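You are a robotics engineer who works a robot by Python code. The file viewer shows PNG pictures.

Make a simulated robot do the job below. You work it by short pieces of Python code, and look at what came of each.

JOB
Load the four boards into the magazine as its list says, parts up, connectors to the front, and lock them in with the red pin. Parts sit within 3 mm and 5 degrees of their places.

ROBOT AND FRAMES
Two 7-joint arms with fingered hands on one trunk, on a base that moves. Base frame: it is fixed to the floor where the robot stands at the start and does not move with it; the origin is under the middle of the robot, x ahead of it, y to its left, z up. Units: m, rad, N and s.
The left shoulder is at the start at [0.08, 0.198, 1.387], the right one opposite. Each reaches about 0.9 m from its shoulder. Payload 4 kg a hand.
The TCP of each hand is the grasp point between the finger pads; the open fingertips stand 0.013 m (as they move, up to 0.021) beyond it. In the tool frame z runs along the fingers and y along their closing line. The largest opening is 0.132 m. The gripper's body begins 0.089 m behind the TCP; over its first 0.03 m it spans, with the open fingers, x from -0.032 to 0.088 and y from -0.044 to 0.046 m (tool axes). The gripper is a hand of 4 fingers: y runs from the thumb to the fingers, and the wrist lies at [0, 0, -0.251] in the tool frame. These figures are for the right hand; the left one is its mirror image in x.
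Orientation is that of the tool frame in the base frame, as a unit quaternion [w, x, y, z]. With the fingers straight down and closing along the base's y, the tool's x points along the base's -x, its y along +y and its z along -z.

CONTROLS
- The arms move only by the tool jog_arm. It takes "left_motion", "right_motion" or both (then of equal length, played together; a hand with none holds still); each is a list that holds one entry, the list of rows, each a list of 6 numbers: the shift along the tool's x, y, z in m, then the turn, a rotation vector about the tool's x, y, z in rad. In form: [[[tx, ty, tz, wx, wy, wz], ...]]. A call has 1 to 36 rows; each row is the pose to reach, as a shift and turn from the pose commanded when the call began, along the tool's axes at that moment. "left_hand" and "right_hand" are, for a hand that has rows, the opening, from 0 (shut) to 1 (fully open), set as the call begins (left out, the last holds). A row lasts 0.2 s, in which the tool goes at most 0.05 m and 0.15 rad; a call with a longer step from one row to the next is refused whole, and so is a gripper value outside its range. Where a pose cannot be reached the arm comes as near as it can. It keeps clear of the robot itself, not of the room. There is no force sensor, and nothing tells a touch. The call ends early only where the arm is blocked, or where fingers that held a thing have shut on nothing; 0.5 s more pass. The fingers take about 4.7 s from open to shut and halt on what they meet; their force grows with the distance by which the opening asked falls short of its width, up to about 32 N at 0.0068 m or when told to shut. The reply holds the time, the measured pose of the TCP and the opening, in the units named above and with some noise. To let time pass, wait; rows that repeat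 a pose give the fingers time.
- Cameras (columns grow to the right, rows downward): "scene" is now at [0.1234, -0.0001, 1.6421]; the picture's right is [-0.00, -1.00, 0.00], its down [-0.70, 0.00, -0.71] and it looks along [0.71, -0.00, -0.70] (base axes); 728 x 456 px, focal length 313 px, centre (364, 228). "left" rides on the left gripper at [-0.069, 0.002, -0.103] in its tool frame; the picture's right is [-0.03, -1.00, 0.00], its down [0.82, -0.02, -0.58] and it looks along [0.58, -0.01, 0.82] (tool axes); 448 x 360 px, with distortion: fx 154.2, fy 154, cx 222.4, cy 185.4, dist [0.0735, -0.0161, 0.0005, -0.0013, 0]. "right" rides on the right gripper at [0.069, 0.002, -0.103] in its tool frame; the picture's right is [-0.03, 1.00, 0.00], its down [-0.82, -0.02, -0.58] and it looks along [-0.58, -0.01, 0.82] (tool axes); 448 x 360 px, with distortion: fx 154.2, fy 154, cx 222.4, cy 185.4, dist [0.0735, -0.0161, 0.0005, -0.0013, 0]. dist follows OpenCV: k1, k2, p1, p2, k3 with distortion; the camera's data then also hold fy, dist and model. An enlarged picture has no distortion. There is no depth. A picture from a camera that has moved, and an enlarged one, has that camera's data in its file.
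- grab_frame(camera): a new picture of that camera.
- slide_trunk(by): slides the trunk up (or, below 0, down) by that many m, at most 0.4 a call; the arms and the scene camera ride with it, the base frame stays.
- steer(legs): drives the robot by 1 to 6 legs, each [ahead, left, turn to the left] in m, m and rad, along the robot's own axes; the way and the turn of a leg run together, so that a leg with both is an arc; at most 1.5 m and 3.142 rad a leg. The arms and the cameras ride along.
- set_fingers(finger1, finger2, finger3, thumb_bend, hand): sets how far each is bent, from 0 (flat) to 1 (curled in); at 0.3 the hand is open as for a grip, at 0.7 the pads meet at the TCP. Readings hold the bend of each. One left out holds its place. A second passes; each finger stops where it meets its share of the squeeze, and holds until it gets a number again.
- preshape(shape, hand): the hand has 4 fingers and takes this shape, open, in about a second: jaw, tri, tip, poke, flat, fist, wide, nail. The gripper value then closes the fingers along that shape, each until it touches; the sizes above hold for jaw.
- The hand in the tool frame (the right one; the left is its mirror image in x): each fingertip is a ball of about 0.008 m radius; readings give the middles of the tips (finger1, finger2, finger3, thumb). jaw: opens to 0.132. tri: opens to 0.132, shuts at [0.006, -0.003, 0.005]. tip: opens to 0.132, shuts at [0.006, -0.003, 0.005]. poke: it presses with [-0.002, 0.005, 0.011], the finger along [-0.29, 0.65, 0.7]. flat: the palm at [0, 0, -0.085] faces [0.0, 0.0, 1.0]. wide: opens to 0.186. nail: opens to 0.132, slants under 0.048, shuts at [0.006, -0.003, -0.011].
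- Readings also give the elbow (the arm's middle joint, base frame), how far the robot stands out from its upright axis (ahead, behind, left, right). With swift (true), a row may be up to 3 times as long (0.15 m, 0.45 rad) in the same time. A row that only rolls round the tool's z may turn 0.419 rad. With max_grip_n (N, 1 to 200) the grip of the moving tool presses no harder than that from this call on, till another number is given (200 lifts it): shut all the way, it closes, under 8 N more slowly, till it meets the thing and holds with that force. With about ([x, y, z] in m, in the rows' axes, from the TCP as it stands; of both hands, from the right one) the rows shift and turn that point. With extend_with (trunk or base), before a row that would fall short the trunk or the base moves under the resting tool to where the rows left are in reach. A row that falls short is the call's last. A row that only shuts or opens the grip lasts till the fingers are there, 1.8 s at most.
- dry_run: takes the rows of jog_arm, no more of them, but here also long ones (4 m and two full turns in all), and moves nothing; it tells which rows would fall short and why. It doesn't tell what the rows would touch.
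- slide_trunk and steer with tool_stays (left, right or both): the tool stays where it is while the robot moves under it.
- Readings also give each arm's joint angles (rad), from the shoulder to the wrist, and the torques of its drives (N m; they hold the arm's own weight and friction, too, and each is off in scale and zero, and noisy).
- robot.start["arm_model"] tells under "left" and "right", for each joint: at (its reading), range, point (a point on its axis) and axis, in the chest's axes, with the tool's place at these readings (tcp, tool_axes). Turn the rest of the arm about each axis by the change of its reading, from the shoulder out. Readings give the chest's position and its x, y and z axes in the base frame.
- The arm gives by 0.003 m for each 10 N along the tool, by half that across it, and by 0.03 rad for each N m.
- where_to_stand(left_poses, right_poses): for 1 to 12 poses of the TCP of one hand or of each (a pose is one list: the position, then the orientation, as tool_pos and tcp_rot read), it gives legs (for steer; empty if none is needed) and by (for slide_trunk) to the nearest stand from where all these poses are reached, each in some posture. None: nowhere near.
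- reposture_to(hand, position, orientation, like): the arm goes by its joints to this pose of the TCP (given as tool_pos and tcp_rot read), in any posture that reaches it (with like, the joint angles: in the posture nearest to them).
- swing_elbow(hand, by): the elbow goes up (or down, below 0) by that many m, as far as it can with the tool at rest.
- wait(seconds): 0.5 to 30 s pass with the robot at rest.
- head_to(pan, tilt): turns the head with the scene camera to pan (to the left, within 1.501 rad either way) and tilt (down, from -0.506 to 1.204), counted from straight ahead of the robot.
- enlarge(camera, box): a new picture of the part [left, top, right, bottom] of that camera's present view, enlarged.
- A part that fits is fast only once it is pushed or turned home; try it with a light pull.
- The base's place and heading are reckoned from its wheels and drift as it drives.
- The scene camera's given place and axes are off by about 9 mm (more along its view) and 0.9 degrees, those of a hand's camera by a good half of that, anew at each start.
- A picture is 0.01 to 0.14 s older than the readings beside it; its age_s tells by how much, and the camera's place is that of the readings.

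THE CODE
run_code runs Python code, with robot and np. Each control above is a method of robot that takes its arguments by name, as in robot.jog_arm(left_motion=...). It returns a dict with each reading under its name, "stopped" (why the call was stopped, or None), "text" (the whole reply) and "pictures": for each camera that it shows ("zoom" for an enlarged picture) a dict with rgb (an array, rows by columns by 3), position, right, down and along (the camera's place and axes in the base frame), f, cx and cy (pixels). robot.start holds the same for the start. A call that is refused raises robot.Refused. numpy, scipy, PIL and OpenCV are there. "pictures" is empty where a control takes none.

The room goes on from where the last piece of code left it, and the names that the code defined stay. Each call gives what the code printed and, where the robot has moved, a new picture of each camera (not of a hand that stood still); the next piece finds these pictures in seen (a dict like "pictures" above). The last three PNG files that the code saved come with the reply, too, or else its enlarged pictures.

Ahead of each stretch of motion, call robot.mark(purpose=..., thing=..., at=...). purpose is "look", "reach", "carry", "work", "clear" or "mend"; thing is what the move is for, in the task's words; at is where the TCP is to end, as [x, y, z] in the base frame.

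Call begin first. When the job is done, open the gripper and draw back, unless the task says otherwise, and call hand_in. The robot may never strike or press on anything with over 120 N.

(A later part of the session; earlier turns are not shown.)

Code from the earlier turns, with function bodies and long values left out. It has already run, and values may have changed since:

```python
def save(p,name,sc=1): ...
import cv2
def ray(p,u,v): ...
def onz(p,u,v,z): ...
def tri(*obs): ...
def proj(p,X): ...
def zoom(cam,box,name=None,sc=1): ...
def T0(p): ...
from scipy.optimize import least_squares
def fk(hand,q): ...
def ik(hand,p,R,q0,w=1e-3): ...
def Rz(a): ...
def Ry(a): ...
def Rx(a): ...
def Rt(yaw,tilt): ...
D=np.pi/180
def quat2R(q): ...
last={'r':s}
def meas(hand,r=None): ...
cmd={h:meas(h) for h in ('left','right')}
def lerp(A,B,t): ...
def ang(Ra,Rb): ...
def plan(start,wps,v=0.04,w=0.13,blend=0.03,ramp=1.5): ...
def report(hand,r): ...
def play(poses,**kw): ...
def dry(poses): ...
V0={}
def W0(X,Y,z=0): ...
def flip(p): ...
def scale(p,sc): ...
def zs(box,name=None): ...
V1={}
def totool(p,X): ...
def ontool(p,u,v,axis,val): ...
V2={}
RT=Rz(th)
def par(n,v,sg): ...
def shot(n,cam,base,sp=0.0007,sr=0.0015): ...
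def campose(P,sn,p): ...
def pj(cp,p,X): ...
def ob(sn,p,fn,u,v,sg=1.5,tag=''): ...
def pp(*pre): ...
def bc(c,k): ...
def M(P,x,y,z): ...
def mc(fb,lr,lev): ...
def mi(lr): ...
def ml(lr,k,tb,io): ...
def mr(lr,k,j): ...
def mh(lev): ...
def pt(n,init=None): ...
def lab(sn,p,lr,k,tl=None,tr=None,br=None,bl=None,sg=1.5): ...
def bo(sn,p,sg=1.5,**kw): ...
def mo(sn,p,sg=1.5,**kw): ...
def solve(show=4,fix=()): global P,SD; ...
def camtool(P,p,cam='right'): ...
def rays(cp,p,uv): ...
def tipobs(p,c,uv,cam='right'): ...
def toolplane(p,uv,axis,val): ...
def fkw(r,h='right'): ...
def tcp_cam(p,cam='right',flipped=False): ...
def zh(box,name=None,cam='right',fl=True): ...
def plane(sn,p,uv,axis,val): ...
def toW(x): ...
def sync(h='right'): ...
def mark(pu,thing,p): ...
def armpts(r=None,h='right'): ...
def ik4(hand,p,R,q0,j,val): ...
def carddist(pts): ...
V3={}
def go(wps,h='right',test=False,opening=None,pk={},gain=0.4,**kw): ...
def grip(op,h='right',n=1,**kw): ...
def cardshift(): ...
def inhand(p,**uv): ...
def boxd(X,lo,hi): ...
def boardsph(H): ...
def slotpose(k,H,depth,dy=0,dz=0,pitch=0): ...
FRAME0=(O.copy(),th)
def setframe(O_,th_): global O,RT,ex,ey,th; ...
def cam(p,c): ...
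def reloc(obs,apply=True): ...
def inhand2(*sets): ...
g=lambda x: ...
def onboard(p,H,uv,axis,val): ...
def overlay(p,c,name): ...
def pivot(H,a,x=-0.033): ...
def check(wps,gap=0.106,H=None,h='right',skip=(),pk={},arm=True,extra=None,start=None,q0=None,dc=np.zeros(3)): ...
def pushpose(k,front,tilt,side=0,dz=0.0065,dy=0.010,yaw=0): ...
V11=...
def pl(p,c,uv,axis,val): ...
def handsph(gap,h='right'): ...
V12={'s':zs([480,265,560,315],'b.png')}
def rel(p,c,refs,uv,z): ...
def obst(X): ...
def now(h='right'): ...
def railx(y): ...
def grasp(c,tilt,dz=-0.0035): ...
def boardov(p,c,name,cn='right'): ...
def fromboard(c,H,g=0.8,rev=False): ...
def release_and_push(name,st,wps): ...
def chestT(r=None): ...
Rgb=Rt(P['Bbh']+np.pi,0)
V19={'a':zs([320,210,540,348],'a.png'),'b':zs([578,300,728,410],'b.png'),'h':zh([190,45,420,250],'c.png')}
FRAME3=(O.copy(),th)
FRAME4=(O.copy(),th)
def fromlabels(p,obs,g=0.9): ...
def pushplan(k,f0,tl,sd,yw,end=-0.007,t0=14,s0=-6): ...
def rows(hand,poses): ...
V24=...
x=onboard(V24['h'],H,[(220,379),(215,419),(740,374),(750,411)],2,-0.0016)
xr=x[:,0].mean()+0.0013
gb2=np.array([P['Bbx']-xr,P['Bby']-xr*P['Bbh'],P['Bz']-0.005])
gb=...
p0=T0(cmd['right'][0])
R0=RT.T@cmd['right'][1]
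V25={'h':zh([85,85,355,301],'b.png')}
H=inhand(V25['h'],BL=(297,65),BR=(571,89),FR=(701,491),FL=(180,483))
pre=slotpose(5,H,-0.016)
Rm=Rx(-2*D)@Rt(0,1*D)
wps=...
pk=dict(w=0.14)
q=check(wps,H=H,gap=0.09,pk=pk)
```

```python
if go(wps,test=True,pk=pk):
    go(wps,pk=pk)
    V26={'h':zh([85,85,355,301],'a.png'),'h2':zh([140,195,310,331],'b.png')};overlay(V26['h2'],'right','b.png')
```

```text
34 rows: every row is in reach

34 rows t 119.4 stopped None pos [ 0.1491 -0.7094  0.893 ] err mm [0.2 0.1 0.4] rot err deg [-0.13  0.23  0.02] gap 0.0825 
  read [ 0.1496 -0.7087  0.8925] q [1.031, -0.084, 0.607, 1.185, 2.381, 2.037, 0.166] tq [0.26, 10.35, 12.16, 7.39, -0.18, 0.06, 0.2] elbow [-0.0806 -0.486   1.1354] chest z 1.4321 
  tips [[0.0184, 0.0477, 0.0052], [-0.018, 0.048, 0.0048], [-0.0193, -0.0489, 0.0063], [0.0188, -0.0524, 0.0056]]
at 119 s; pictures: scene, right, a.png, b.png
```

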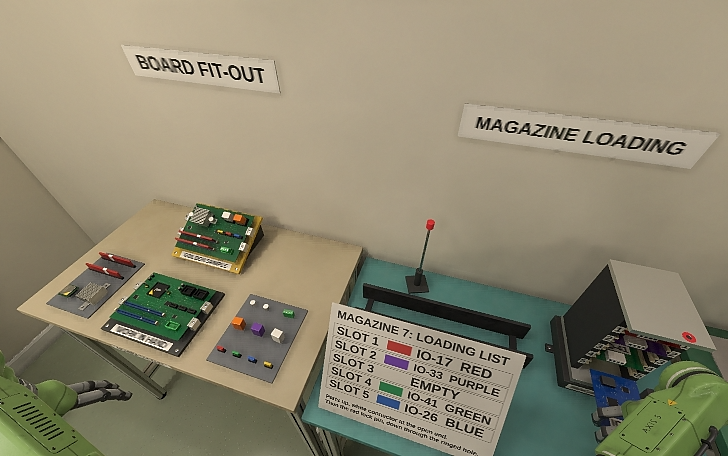

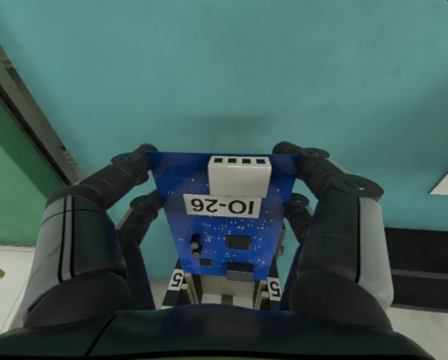

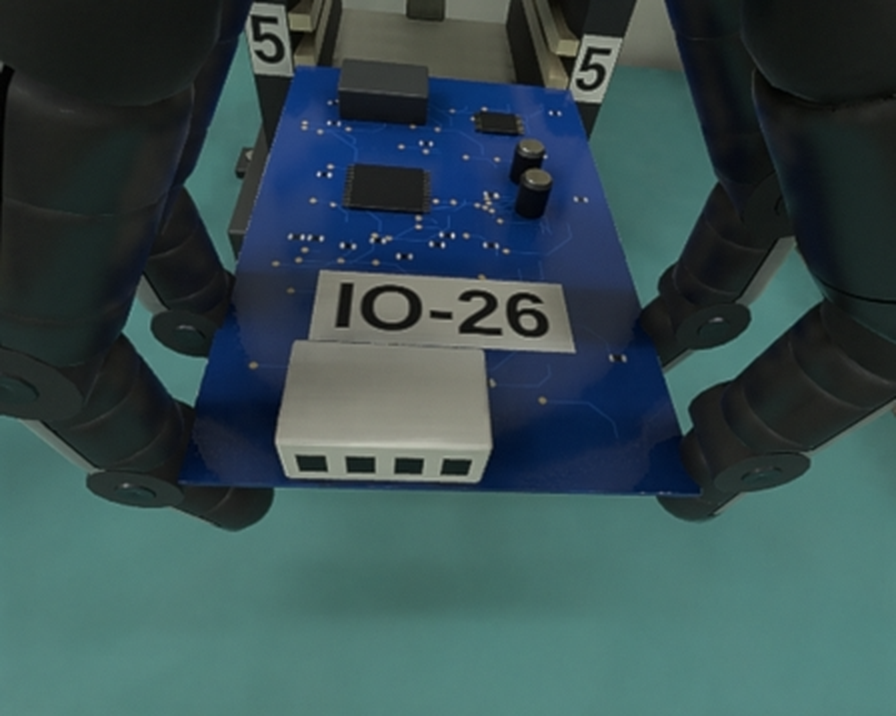

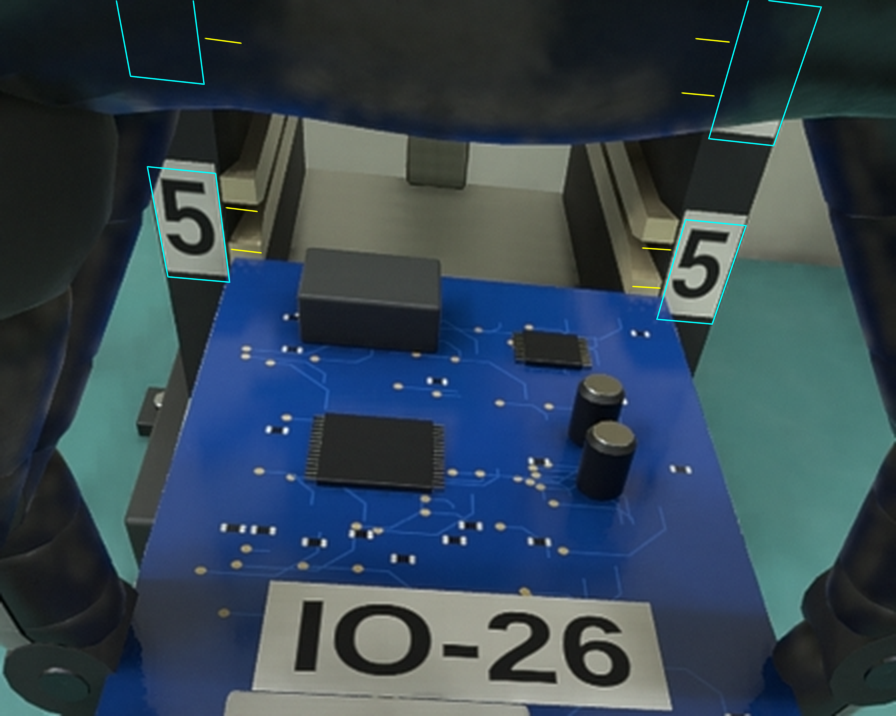

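```python
H=inhand2((V26['h2'],dict(BL=(236,258),BR=(664,295))),(V26['h'],dict(FR=(701,491),FL=(179,483))))
fromlabels(V26['h2'],[(('L',5,'t','i'),(212,164)),(('L',5,'b','i'),(228,274)),(('L',5,'b','o'),(166,270)),(('R',5,'t','i'),(686,210)),(('R',5,'t','o'),(747,216)),(('R',5,'b','o'),(713,316)),(('R',4,'b','o'),(775,135))])
a=slotpose(5,H,-0.003,dz=-0.0002);b=slotpose(5,H,0.036,dz=-0.0002);c=slotpose(5,pivot(H,4*D,-0.056),0.058,dz=-0.0002)
wps=[a+(0.008,),b+(0.011,),c+(0.009,)];pk=dict(blend=0.003,w=0.06)
q=check(wps,gap=0.09,pk=pk)
mark('carry','blue board',c[0])
go(wps,pk=pk)
V27={'h':zh([85,85,355,301],'a.png'),'s':zs([560,325,700,425],'b.png')}
for tl,sd,yw in((27,-16,-4),(28,-15,-8)):
    st,pw=pushplan(5,-0.103,tl,sd,yw,s0=-8,t0=12);check([st]+pw,gap=0.003,start=(st[0]+[0.001,0,0],st[1]))
```

```text
in hand [-0.0563  0.0014 -0.0092] [ 4.97 -0.67 -0.07] res [-1.2  0.3  0.9  0.1 -0.1  0.3  0.3 -0.6] 
 world [ 0.2052 -0.7076  0.9014] [-0.26  0.2  -0.05]
   BL [-16.   49.7 -79.3]
   BR [-16.1 -50.3 -78.8]
   FR [-176.1  -50.2  -78.2]
   FL [-176.    49.8  -78.7]
   lBL [-120.1   30.3  -78.8]
   lBR [-119.4  -30.6  -78.5]
   lFR [-141.8  -30.2  -78.5]
   lFL [-142.    29.9  -78.7]
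label shift mm [-0.3 -0.2 -1.7] res [ 1.1 -0.5 -0.6 -0.2 -0.7 -1.6  0.2  0.6  0.1  0.7 -0.1  0.4 -0.1  0.5] tcp [ 0.1485 -0.71    0.8916] cmd [ 0.149  -0.7094  0.8928]
clearances {'hand-top': (0.0143, 10), 'arm-top': (0.0248, 10), 'hand-b2': (0.0183, 10)} of 10 
  q end [0.95 0.12 0.5  1.05 2.49 1.91 0.32] min [ 0.95 -0.07  0.5   1.05  2.38  1.91  0.17] max [1.03 0.12 0.6  1.18 2.49 2.03 0.32] ikerr 0.0
10 rows t 121.7 stopped None pos [ 0.2235 -0.7101  0.8928] err mm [ 0.  -0.6  0.5] rot err deg [-0.01 -0.17 -0.05] gap 0.0825 
  read [ 0.2235 -0.7098  0.8929] q [0.956, 0.112, 0.499, 1.065, 2.491, 1.915, 0.318] tq [1.29, 13.91, 13.84, 8.31, 0.09, -0.25, 0.32] elbow [-0.0393 -0.5047  1.1485] chest z 1.4321 
  tips [[0.0184, 0.0477, 0.0052], [-0.018, 0.048, 0.0048], [-0.0193, -0.0489, 0.0063], [0.0189, -0.0522, 0.0052]]
clearances {'hand-b4': (0.0073, 13), 'hand-wallL': (0.012, 13), 'hand-b2': (0.0168, 13), 'hand-foot': (0.0283, 13)} of 13 
  q end [ 0.91 -0.11  0.42  1.39  2.79  1.34  0.6 ] min [ 0.91 -0.23  0.42  1.39  2.61  1.34  0.24] max [ 1.06 -0.11  0.57  1.45  2.8   1.82  0.6 ] ikerr 0.0
clearances {'hand-wallL': (0.011, 13), 'hand-b4': (0.0099, 13), 'hand-b2': (0.0193, 13), 'hand-foot': (0.0272, 13)} of 13 
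  q end [ 0.9  -0.13  0.41  1.4   2.79  1.3   0.7 ] min [ 0.9  -0.23  0.41  1.4   2.61  1.3   0.24] max [ 1.06 -0.13  0.57  1.46  2.8   1.82  0.7 ] ikerr 0.0
at 122 s; pictures: scene, right, a.png, b.png
```

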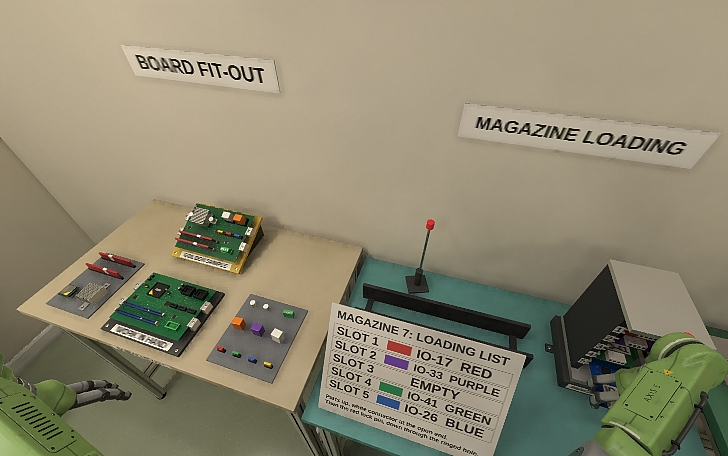

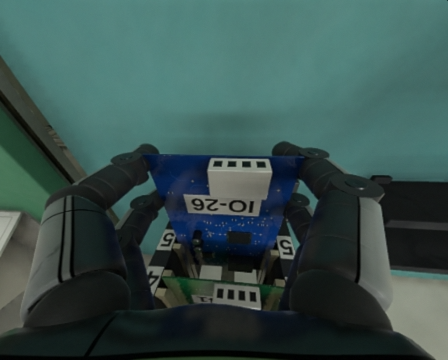

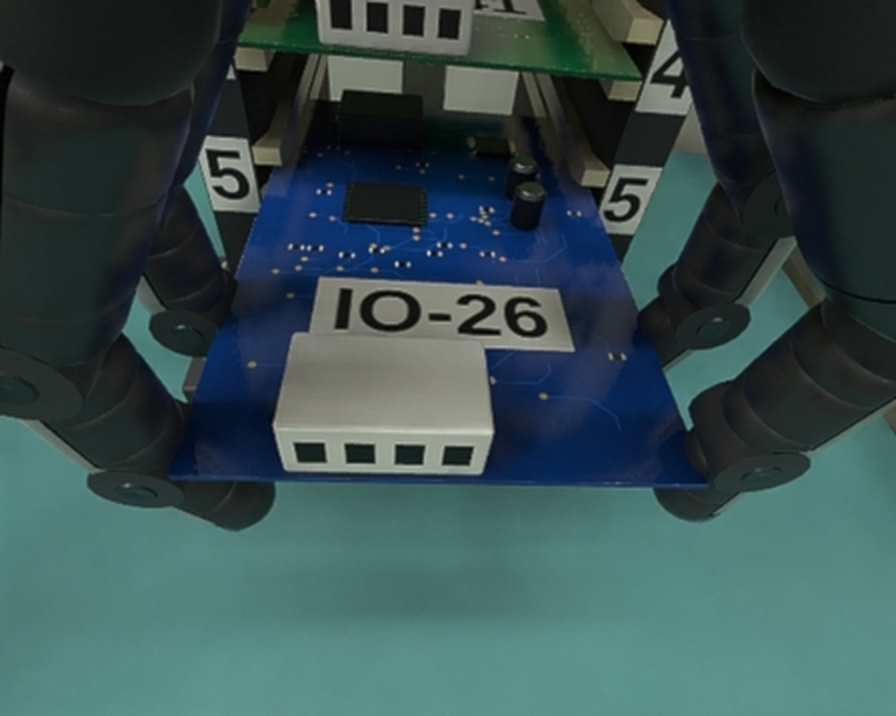

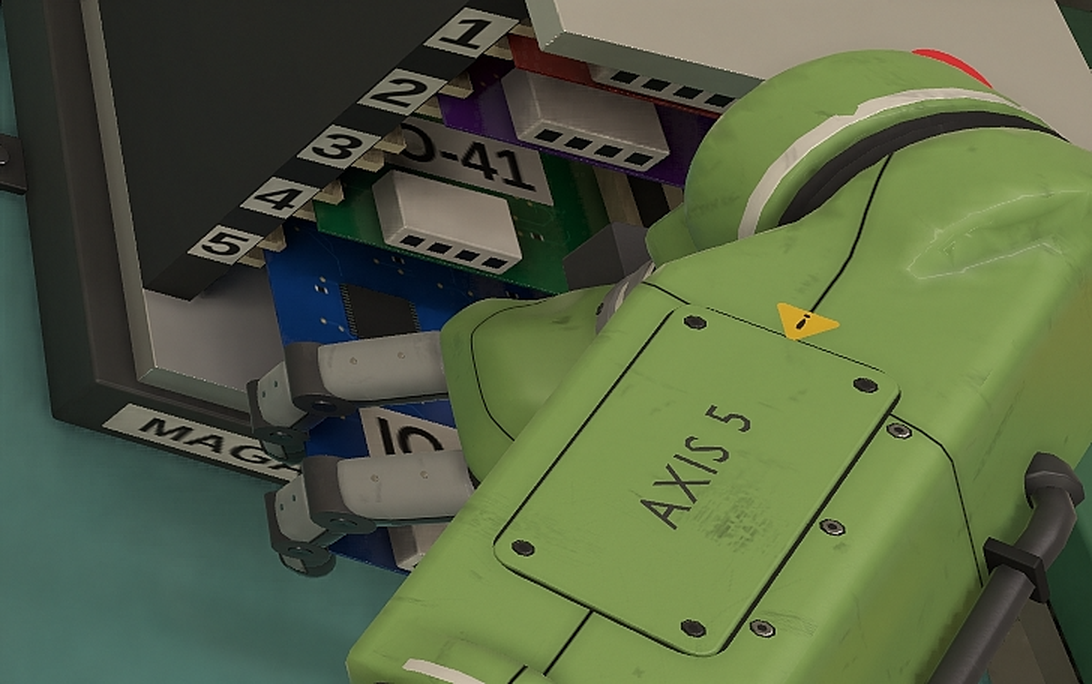

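```python
if go([st]+pw,test=True):
    release_and_push('blue board',st,pw)
```

```text
14 rows: every row is in reach

grip t 124.0 None gap 0.1153 [[0.0185, 0.0653, 0.0048], [-0.0183, 0.0648, 0.0052], [-0.0179, -0.065, 0.0046], [0.0187, -0.0658, 0.0051]] [ 0.2236 -0.7101  0.8914]
4 rows t 125.3 stopped None pos [ 0.1546 -0.7073  0.9001] err mm [-1.2  0.5  1.4] rot err deg [-0.03 -0.15 -0.03] gap 0.1153 
  read [ 0.1558 -0.7062  0.9002] q [1.07, -0.164, 0.599, 1.318, 2.519, 1.937, 0.188] tq [0.06, 9.85, 11.44, 6.76, -0.13, 0.06, 0.22] elbow [-0.1007 -0.471   1.129 ] chest z 1.4321 
  tips [[0.0185, 0.0653, 0.0048], [-0.0183, 0.0648, 0.0052], [-0.0179, -0.065, 0.0046], [0.0187, -0.0658, 0.0051]]
13 rows t 128.3 stopped None pos [ 0.1568 -0.6961  0.904 ] err mm [-0.   0.  -0.7] rot err deg [ 0.14 -0.07 -0.09] gap 0.0371 
  read [ 0.1575 -0.6958  0.9044] q [1.07, -0.243, 0.59, 1.422, 2.602, 1.845, 0.227] tq [0.57, 8.58, 10.9, 7.09, 0.03, -0.05, 0.18] elbow [-0.1195 -0.4546  1.1235] chest z 1.4321 
  tips [[0.0176, 0.0269, 0.0044], [-0.0175, 0.0239, 0.0053], [-0.0178, -0.023, 0.0053], [0.0186, -0.0295, 0.0054]]
at 129 s; pictures: scene, right, a.png
```

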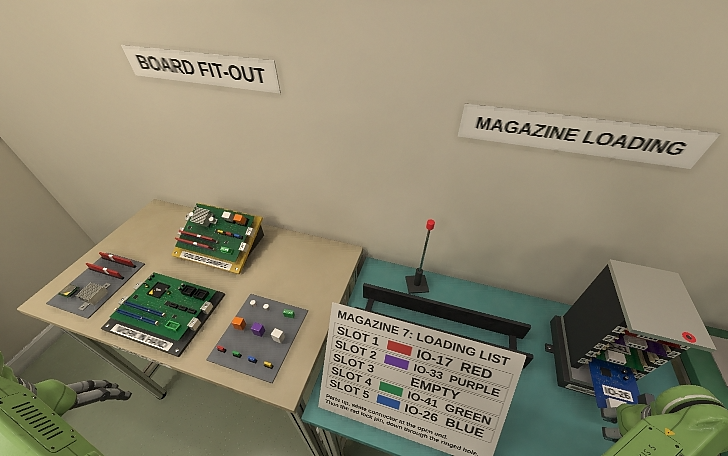

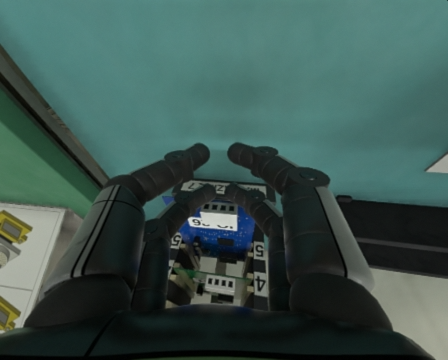

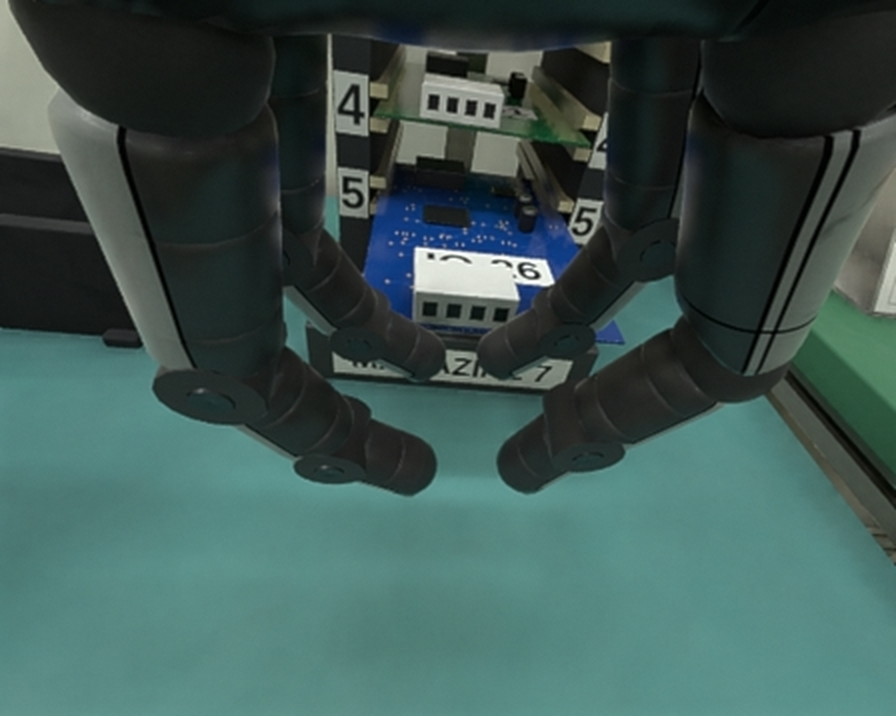

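```python
mark('work','blue board',pw[-1][0])
go(pw,gain=0.2)
V28={'h':zh([150,140,300,290],'a.png'),'s':zs([560,320,681,396],'b.png')}
p=V28['s'];print(pj(cam(p,'scene'),p,np.array([M(P,-0.0085,0.05,-0.0805),ml('L',5,'b','i')(P),M(P,-0.0085,0.05,-0.0405),ml('L',4,'b','i')(P)])))
V28['pin']=zs([370,212,491,296],'c.png')
```

```text
13 rows t 132.2 stopped None pos [ 0.2653 -0.6938  0.9034] err mm [-2.8  1.1  0.3] rot err deg [ 0.07  0.3  -0.15] gap 0.0033 
  read [ 0.2665 -0.6934  0.9034] q [0.901, -0.134, 0.421, 1.4, 2.786, 1.311, 0.695] tq [-0.57, 11.1, 12.71, 8.65, 0.55, -0.94, 0.12] elbow [-0.1072 -0.4518  1.1191] chest z 1.4313 
  tips [[0.0176, 0.01, 0.0053], [-0.0182, 0.007, 0.0035], [-0.0179, -0.0091, 0.0052], [0.0186, -0.0087, 0.0044]]
[[260.2402 403.9285]
 [216.3194 389.2111]
 [334.586  342.4566]
 [287.7625 328.2819]]
at 132 s; pictures: scene, right, a.png, b.png, c.png
```

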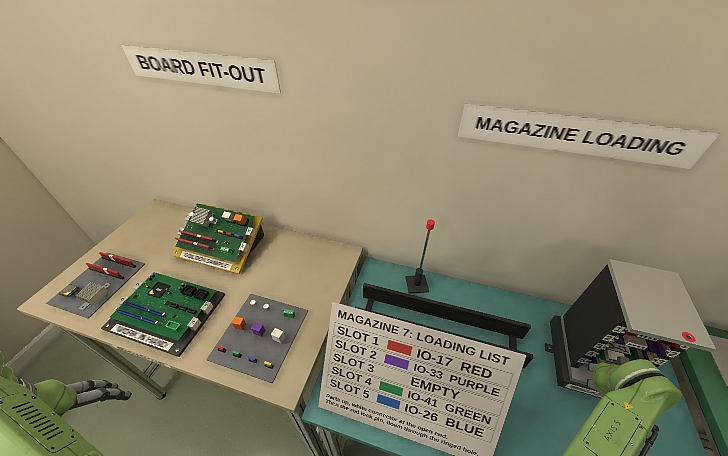

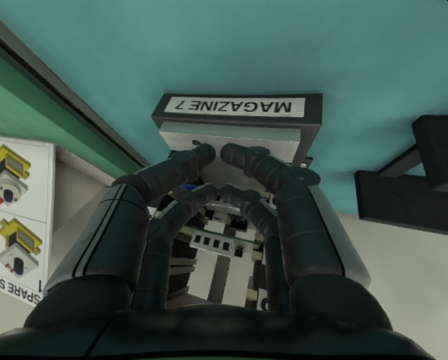

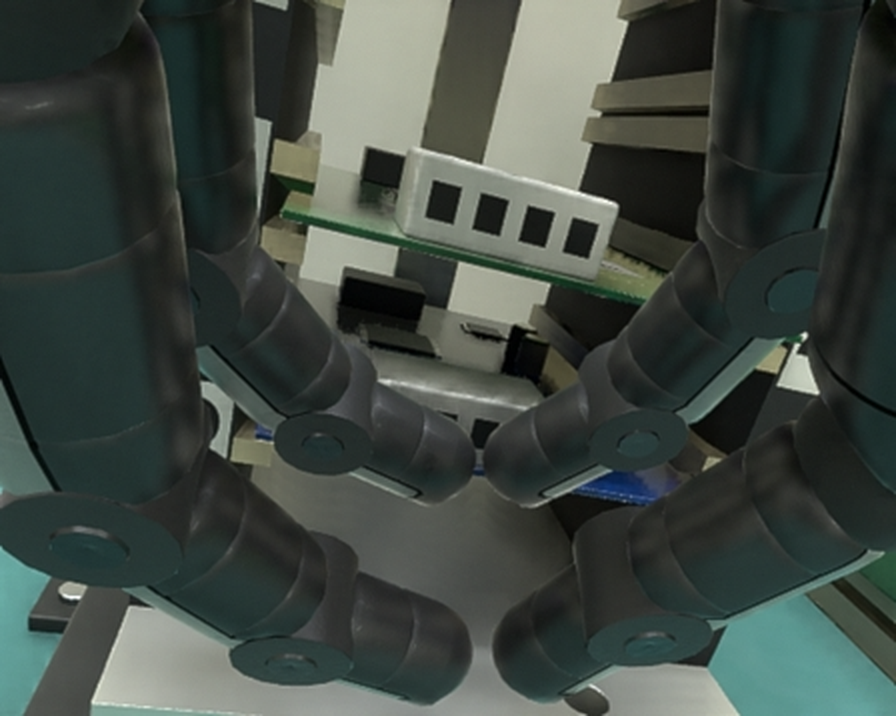

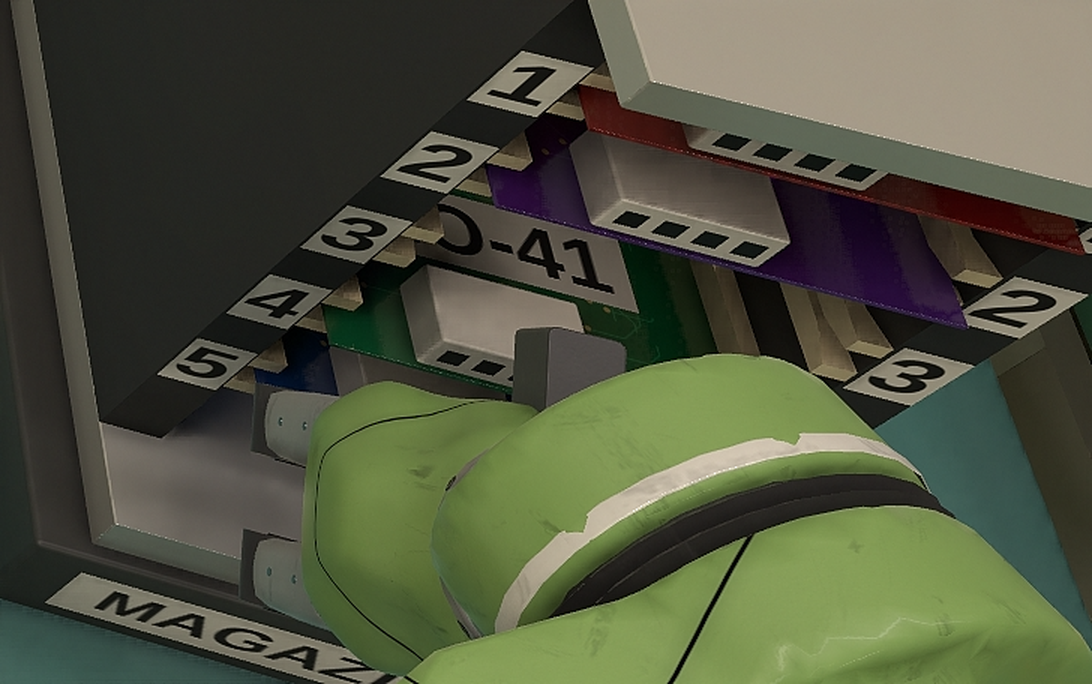

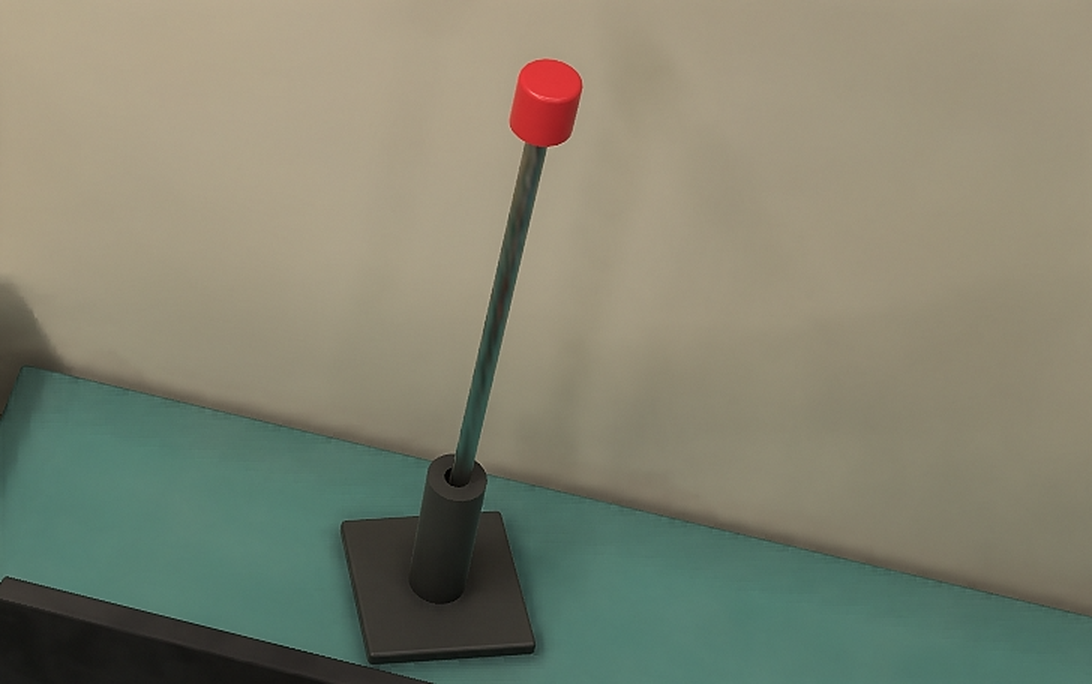

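```python
LOADED=[1,2,4,5]
def redmask(p,near=None):
    im=p['rgb'].astype(float);m=((im[...,0]-0.5*(im[...,1]+im[...,2]))/(im[...,0]+20)>0.38).astype(np.uint8)
    m=cv2.morphologyEx(m,cv2.MORPH_OPEN,np.ones((3,3),np.uint8))
    n,l,stt,cen=cv2.connectedComponentsWithStats(m);ids=[i for i in range(1,n) if stt[i,4]>300]
    i=min(ids,key=lambda i:np.linalg.norm(cen[i]-near));ys,xs=np.nonzero(l==i);return np.c_[xs+0.5,ys+0.5]
def circ(c,ax,r_,n=72):
    u=np.cross(ax,[0,1,0.01]);u/=np.linalg.norm(u);v=np.cross(ax,u);t=np.linspace(0,2*np.pi,n,endpoint=False)
    return c+r_*(np.cos(t)[:,None]*u+np.sin(t)[:,None]*v)
def headpts(top,ax,r_,h_,f=0.0012):
    return np.concatenate([circ(top-ax*z,ax,rr) for z,rr in((0,r_-f),(0.3*f,r_-0.3*f),(f,r_),(h_-f,r_),(h_-0.3*f,r_-0.3*f),(h_,r_-f))])
def dirs(a0=0,a1=360): t=np.radians(np.arange(a0,a1,15));return np.c_[np.cos(t),np.sin(t)]
setframe(*FRAME0);CP={k:campose(P,k,p) for k,p in(('s0',V0['pintop']),('s1',V1['pin']),('s2',V2['pin']),('h3',V3['pin']))};setframe(*FRAME4)
views=[(V0['pintop'],CP['s0'],dirs(),[(339.5,120),(352.5,120)],[(336,360),(346,360)],(339.5,374)),
 (V1['pin'],CP['s1'],dirs(),[(454.5,135),(478.5,135)],[(502,490),(522,490)],(513.5,525)),
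 (V2['pin'],CP['s2'],dirs(),[(489,146),(513,146)],[(533.5,440),(553,440)],(545,472)),
 (V19['pin'],cam(V19['pin'],'scene'),dirs(),[(531.5,145),(553,145)],[(464.5,440),(483,440)],(463,472)),
 (V28['pin'],cam(V28['pin'],'scene'),dirs(),[(524,150),(545.5,150)],[(458,445),(476.5,445)],(456.5,477)),
 (V19['hpin'],cam(V19['hpin'],'right'),dirs(-90,91),[(391,135),(413,135)],[(487,485),(502,485)],(501.5,515)),
 (V3['pin'],CP['h3'],None,[(423,30),(464,30)],[(444,370),(478,370)],(459,407))]
sil=[None if v[2] is None else (redmask(v[0],pj(v[1],v[0],np.array([0.482,-0.207,1.086])))@v[2].T).max(0) for v in views]
def unit(a): return a/np.linalg.norm(a)
def linedist(cp,p,uv,c,ax):
    d=rays(cp,p,uv);n=np.cross(d,ax);n/=np.linalg.norm(n,axis=1)[:,None];return n@(cp[0]-c)
def f(x):
    top=x[:3];ax=unit(np.r_[x[3:5],1]);out=[]
    for v,s_ in zip(views,sil):
        p,cp=v[:2];k=((top-cp[0])@cp[1])[2]/p['f']*1000
        if s_ is not None: out.append(((pj(cp,p,headpts(top,ax,x[5],x[6]))@v[2].T).max(0)-s_)*k*0.4)
        out.append((linedist(cp,p,v[3]+v[4],top,ax)-x[7]*np.array([-1,1,-1,1]))*1000)
    return np.concatenate(out)
r=least_squares(f,[0.482,-0.207,1.096,0,0,0.01,0.02,0.0035],x_scale=0.001);PINX=r.x;print(r.x,np.sqrt((r.fun**2).mean()),np.abs(r.fun).max())
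r2=least_squares(lambda X:np.concatenate([pj(v[1],v[0],X)-v[5] for v in views]),[0.48,-0.2,0.88],x_scale=0.001);print('holder top',r2.x,r2.fun.round(1))
print('hole dia',np.linalg.norm(np.diff(pl(V12['s'],'scene',[(0,0),(0,1)],2,P['Mtop']),axis=0)))
setframe(*FRAME3);print(pl(V11['s'],'scene',[(679,124),(710,128),(692,115),(697,137)],2,P['Mtop'])*1000,pl(V11['s'],'scene',[(456,508),(483,511),(468,497),(471,522)],2,P['Mbot'])*1000);setframe(*FRAME4)
print('wall X',pl(V28['pin'],'scene',[(23,366),(1000,595)],2,0.80-P['Mz'])+M(P,0,0,0))
```

```text
[ 0.4811 -0.2066  1.0963  0.0053 -0.0203  0.0107  0.0226  0.0036] 0.18949378888518859 0.8865304595458466
holder top [ 0.4802 -0.2011  0.8764] [ 0.1  0.5 -0.4 -0.1  0.2  0.4 -0.6 -0.1  0.9 -0.3  0.6  0.8 -0.3 -0.4]
hole dia 0.00022660712462466427
[[-16.3618 -25.3799 130.1595]
 [-18.2424 -35.2891 130.1595]
 [-12.4552 -31.3881 130.1595]
 [-22.1053 -29.2996 130.1595]] [[ -16.6189  -24.2557 -126.7584]
 [ -18.1539  -35.3043 -126.7584]
 [ -11.4986  -31.0175 -126.7584]
 [ -23.2212  -28.5602 -126.7584]]
wall X [[ 0.5464  0.0018  0.8   ]
 [ 0.5477 -0.4287  0.8   ]]
at 132 s; pictures: none, as the robot has not moved
```

```python
_ob2=obst
def obst(X):
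    o=_ob2(X);o['wall']=0.548-X[:,0];return o
NEAR=np.array([0.0183,0,0.005])
ptop=PINX[:3];pax=unit(np.r_[PINX[3:5],1]);pg=ptop-pax*0.0102
def pinch(X,R): return np.array(X)-R@NEAR,R
hole=mh('T')(P);print(hole,mh('B')(P))
p0=T0(cmd['right'][0]);R0=RT.T@cmd['right'][1]
for tl in(22,):
    Rp=Rt(8*D,tl*D);g=pinch(pg+Rp@[0,0.002,0],Rp)
    wps=[(p0+[-0.045,0.003,0.008],R0,0.025,0.02),((0.215,-0.59,1.03),Rx(-6*D)@Rt(-2*D,20*D),None,0.04),((0.28,-0.49,1.125),Rt(3*D,20*D),None,0.04),(g[0]+[-0.05,-0.04,0.06],Rp,None,0.03),(g[0]+[-0.003,0,0.03],Rp,0.02)]
    q=check(wps+[g],gap=0.045)
    for psi in(0,-15,-30):
        Ri=Rt(psi*D,tl*D);print(tl,psi)
        w2=[(g[0]+[0,0,0.09],Rp),(np.array([0.43,-0.40,1.40]),Rt(psi/2*D,tl*D)),pinch(hole+[0,0,0.30],Ri),pinch(hole+[0,0,0.012],Ri)]
        check(w2,gap=0.02,start=g,q0=q,skip=('pin',))
        go([x[:2] for x in wps]+[g]+w2,test=True,pk=dict(v=0.07,w=0.3,ramp=0))
```

```text
[ 0.2847 -0.7376  1.1103] [ 0.2847 -0.7376  0.8534]
clearances {'hand-wallL': (0.0096, 1), 'hand-foot': (0.0227, 1), 'hand-b2': (0.0224, 1), 'hand-b4': (0.0136, 1), 'hand-b5': (-0.0033, 1), 'hand-pin': (0.0083, 22), 'hand-wall': (0.0214, 22)} of 22 
  q end [-0.03  0.84  0.3   0.72  2.51  1.78  1.22] min [-0.03 -0.39  0.3   0.72  2.19  1.31  0.35] max [0.94 0.84 1.1  1.66 2.8  2.53 1.22] ikerr 0.0
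22 0
clearances {'hand-wall': (0.0231, 1), 'hand-top': (0.0036, 28), 'hand-wallR': (0.0198, 28)} of 28 
  q end [1.04 0.14 1.17 0.74 2.63 2.18 0.17] min [-0.03  0.14  0.32  0.08  1.97  1.82 -0.17] max [1.04 0.88 1.51 0.74 2.63 2.79 1.2 ] ikerr 0.0
25 rows: every row is in reach

22 -15
clearances {'hand-wall': (0.0231, 1), 'hand-top': (0.0036, 28), 'hand-wallR': (0.0228, 28)} of 28 
  q end [1.   0.11 1.12 0.86 2.54 2.17 0.44] min [-0.03  0.11  0.32  0.15  1.9   1.82  0.07] max [1.   0.88 1.52 0.86 2.54 2.8  1.2 ] ikerr 0.0
25 rows: every row is in reach

22 -30
clearances {'hand-wall': (0.0231, 1), 'hand-top': (0.0036, 28), 'hand-wallR': (0.0262, 28)} of 28 
  q end [0.96 0.11 1.09 0.93 2.43 2.17 0.71] min [-0.03  0.11  0.32  0.17  1.82  1.82  0.29] max [0.96 0.88 1.52 0.93 2.49 2.8  1.2 ] ikerr 0.0
25 rows: every row is in reach
at 132 s; pictures: scene
```

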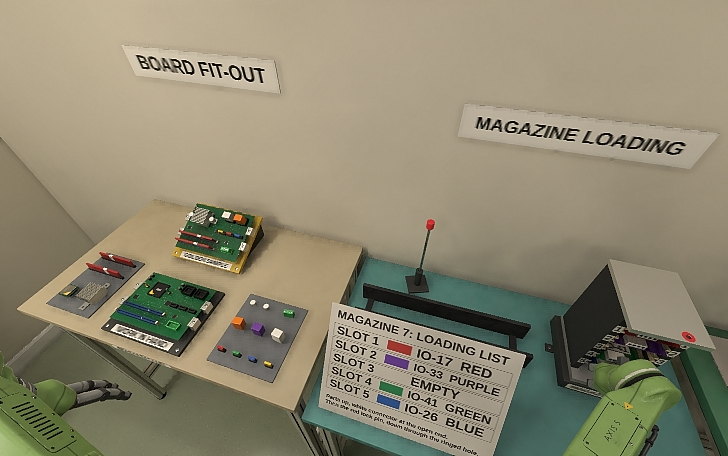

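```python
mark('reach','red pin',g[0])
go(wps,opening=0.36)
V29={'h':zh([150,20,300,200],'a.png'),'mag':zs([560,305,728,410],'b.png'),'s':zs([370,190,520,296],'c.png')}
def headfit(p,c,ax,x0,dr=None,extra=None):
    cp=cam(p,c);dr=dirs() if dr is None else dr;s_=(redmask(p,pj(cp,p,x0-ax*0.011))@dr.T).max(0)
    r=least_squares(lambda x:(pj(cp,p,headpts(x,ax,PINX[5],PINX[6]))@dr.T).max(0)-s_,x0,x_scale=0.001);print('head',r.x,((r.x-x0)*1000).round(1),'res',np.abs(r.fun).max().round(1));return r.x
headfit(V29['h'],'right',pax,ptop)
```

```text
22 rows t 137.7 stopped None pos [ 0.4921 -0.2006  1.1256] err mm [-0.6  1.8 -2. ] rot err deg [-0.05  0.08  0.22] gap 0.0479 
  read [ 0.4916 -0.2003  1.126 ] q [-0.033, 0.827, 0.318, 0.805, 2.449, 1.913, 1.148] tq [0.62, 19.3, 14.18, 7.24, -0.09, -0.17, 0.16] elbow [ 0.1141 -0.3175  1.2825] chest z 1.4315 
  tips [[0.0173, 0.0319, 0.005], [-0.0182, 0.0326, 0.0043], [-0.0176, -0.0316, 0.0047], [0.0193, -0.0315, 0.0055]]
head [ 0.4823 -0.2047  1.0955] [ 1.3  2.  -0.8] res 1.6
at 138 s; pictures: scene, right, a.png, b.png, c.png
```

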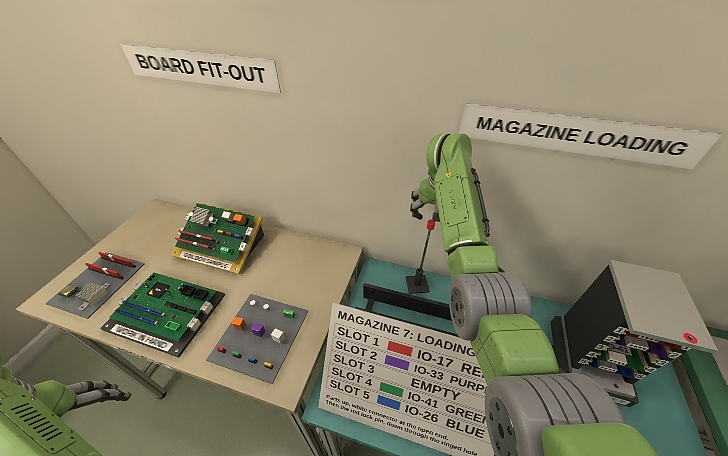

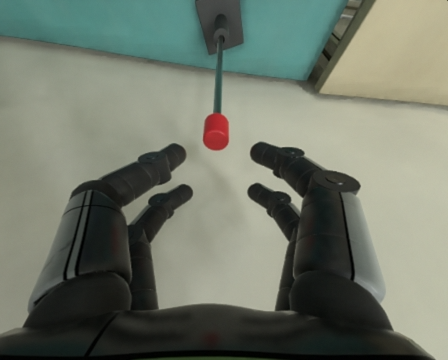

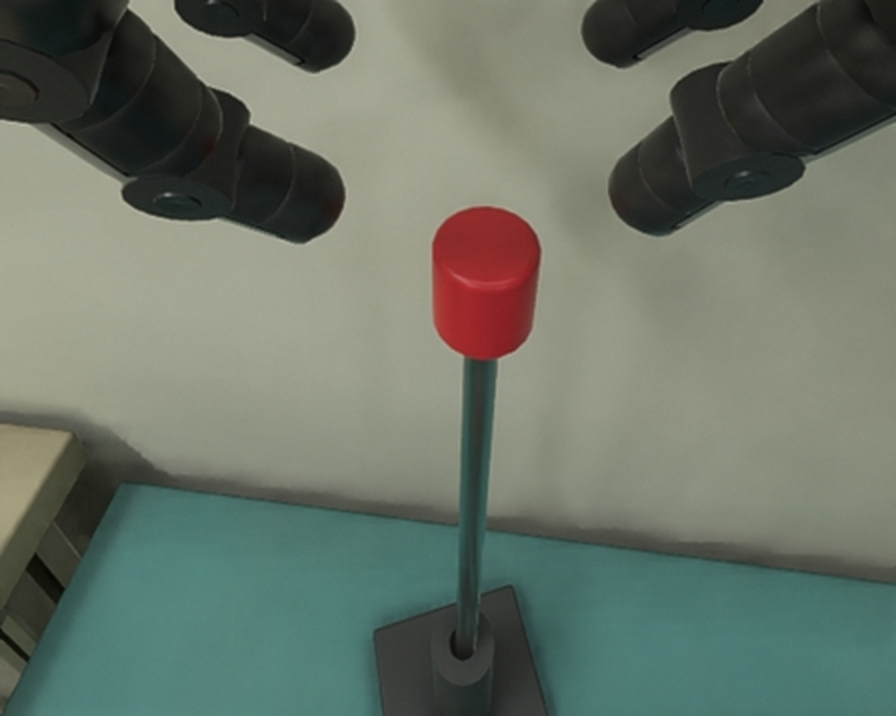

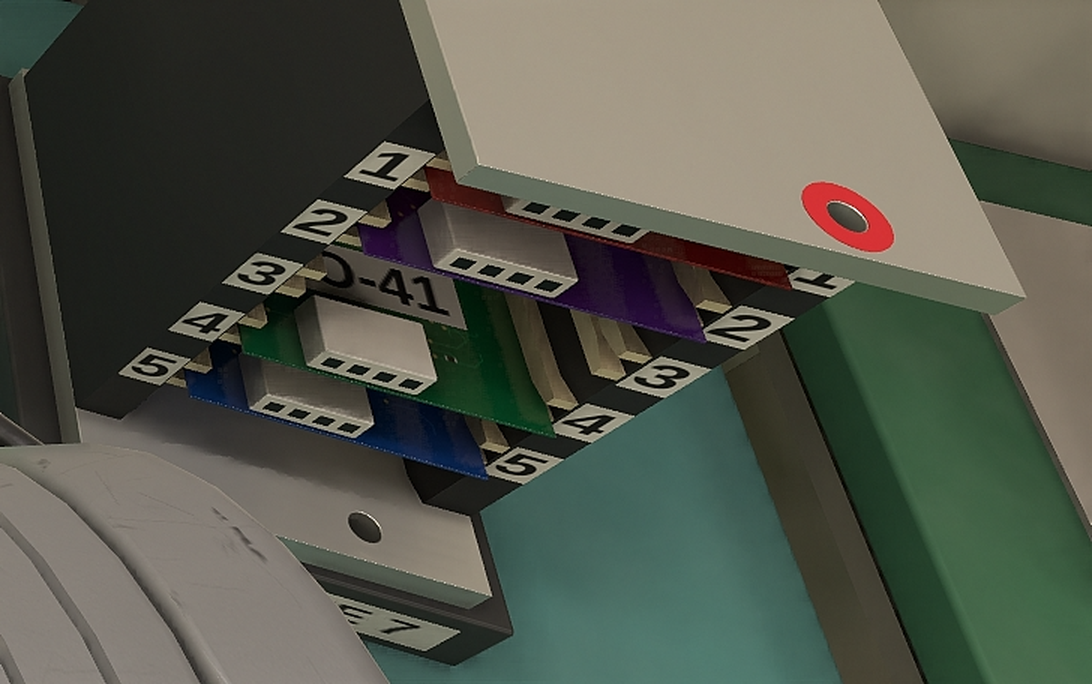

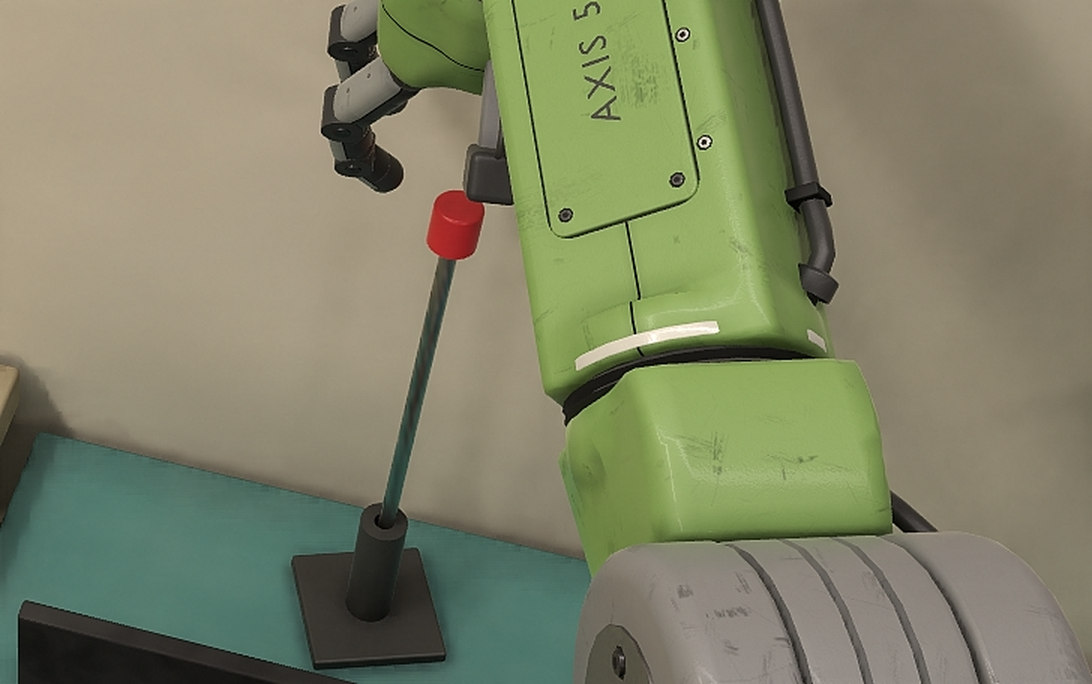

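```python
x=headfit(V29['h'],'right',pax,ptop);e=x-ptop;d=unit(ptop-cam(V29['h'],'right')[0]);e=e-0.5*d*(e@d)
t=T0(V29['h']['tcp'][0])-e;print(t,T0(cmd['right'][0]))
cmd['right']=(cmd['right'][0]+0.9*(W0(*t)-cmd['right'][0]),cmd['right'][1])
go([g+(0.011,)])
V30={'h':zh([150,20,300,200],'a.png')}
x=headfit(V30['h'],'right',pax,ptop);print('grip point in tool',totool(V30['h'],W0(*(x-pax*0.0102))),totool(V30['h'],W0(*pg)))
```

```text
head [ 0.4823 -0.2047  1.0955] [ 1.3  2.  -0.8] res 1.6
[ 0.4917 -0.2027  1.1256] [ 0.4925 -0.2016  1.1268]
5 rows t 139.1 stopped None pos [ 0.496  -0.202   1.0995] err mm [0.3 0.3 1.9] rot err deg [0.04 0.08 0.14] gap 0.0479 
  read [ 0.497  -0.2009  1.1005] q [-0.03, 0.838, 0.262, 0.784, 2.494, 1.82, 1.194] tq [0.62, 19.46, 13.63, 7.21, -0.04, -0.27, 0.25] elbow [ 0.1205 -0.3173  1.2739] chest z 1.4315 
  tips [[0.0173, 0.0319, 0.005], [-0.0182, 0.0326, 0.0043], [-0.0176, -0.0316, 0.0047], [0.0193, -0.0315, 0.0055]]
head [ 0.4811 -0.2059  1.095 ] [-0.   0.8 -1.3] res 2.1
grip point in tool [ 0.0188 -0.0008  0.0077] [ 0.0184 -0.0016  0.0064]
at 139 s; pictures: scene, right, a.png
```

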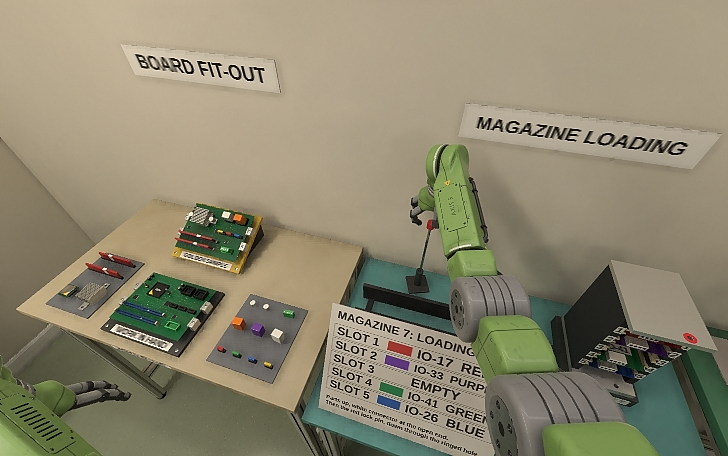

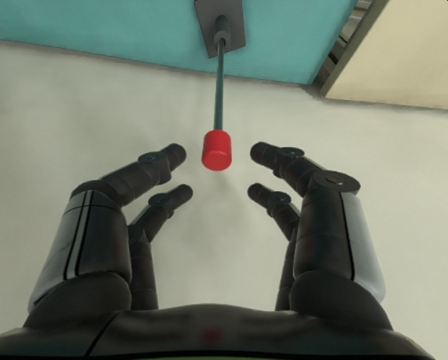

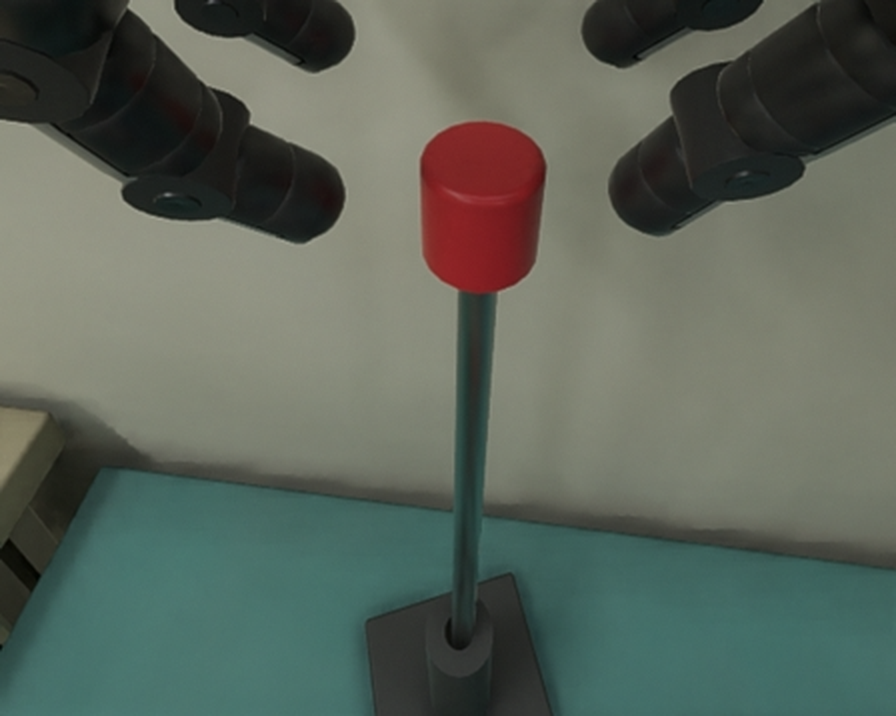

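```python
cmd['right']=(cmd['right'][0]*0+W0(*(g[0]+[0,0,0.0022])),cmd['right'][1])
go([g+(0.0008,)],opening=0,max_grip_n=16)
V31={'h':zh([150,20,300,200],'a.png')}
```

```text
5 rows t 142.6 stopped None pos [ 0.4964 -0.2028  1.0997] err mm [ 0.7 -0.5  2. ] rot err deg [0.01 0.05 0.17] gap 0.0107 
  read [ 0.4955 -0.2022  1.0984] q [-0.028, 0.834, 0.262, 0.785, 2.496, 1.819, 1.196] tq [0.51, 20.36, 13.81, 6.94, -0.09, -0.29, 0.19] elbow [ 0.1185 -0.3199  1.2725] chest z 1.4315 
  tips [[0.0183, 0.0149, 0.0048], [-0.018, 0.0061, 0.0052], [-0.0176, -0.004, 0.005], [0.0191, -0.0159, 0.005]]
at 143 s; pictures: scene, right, a.png
```

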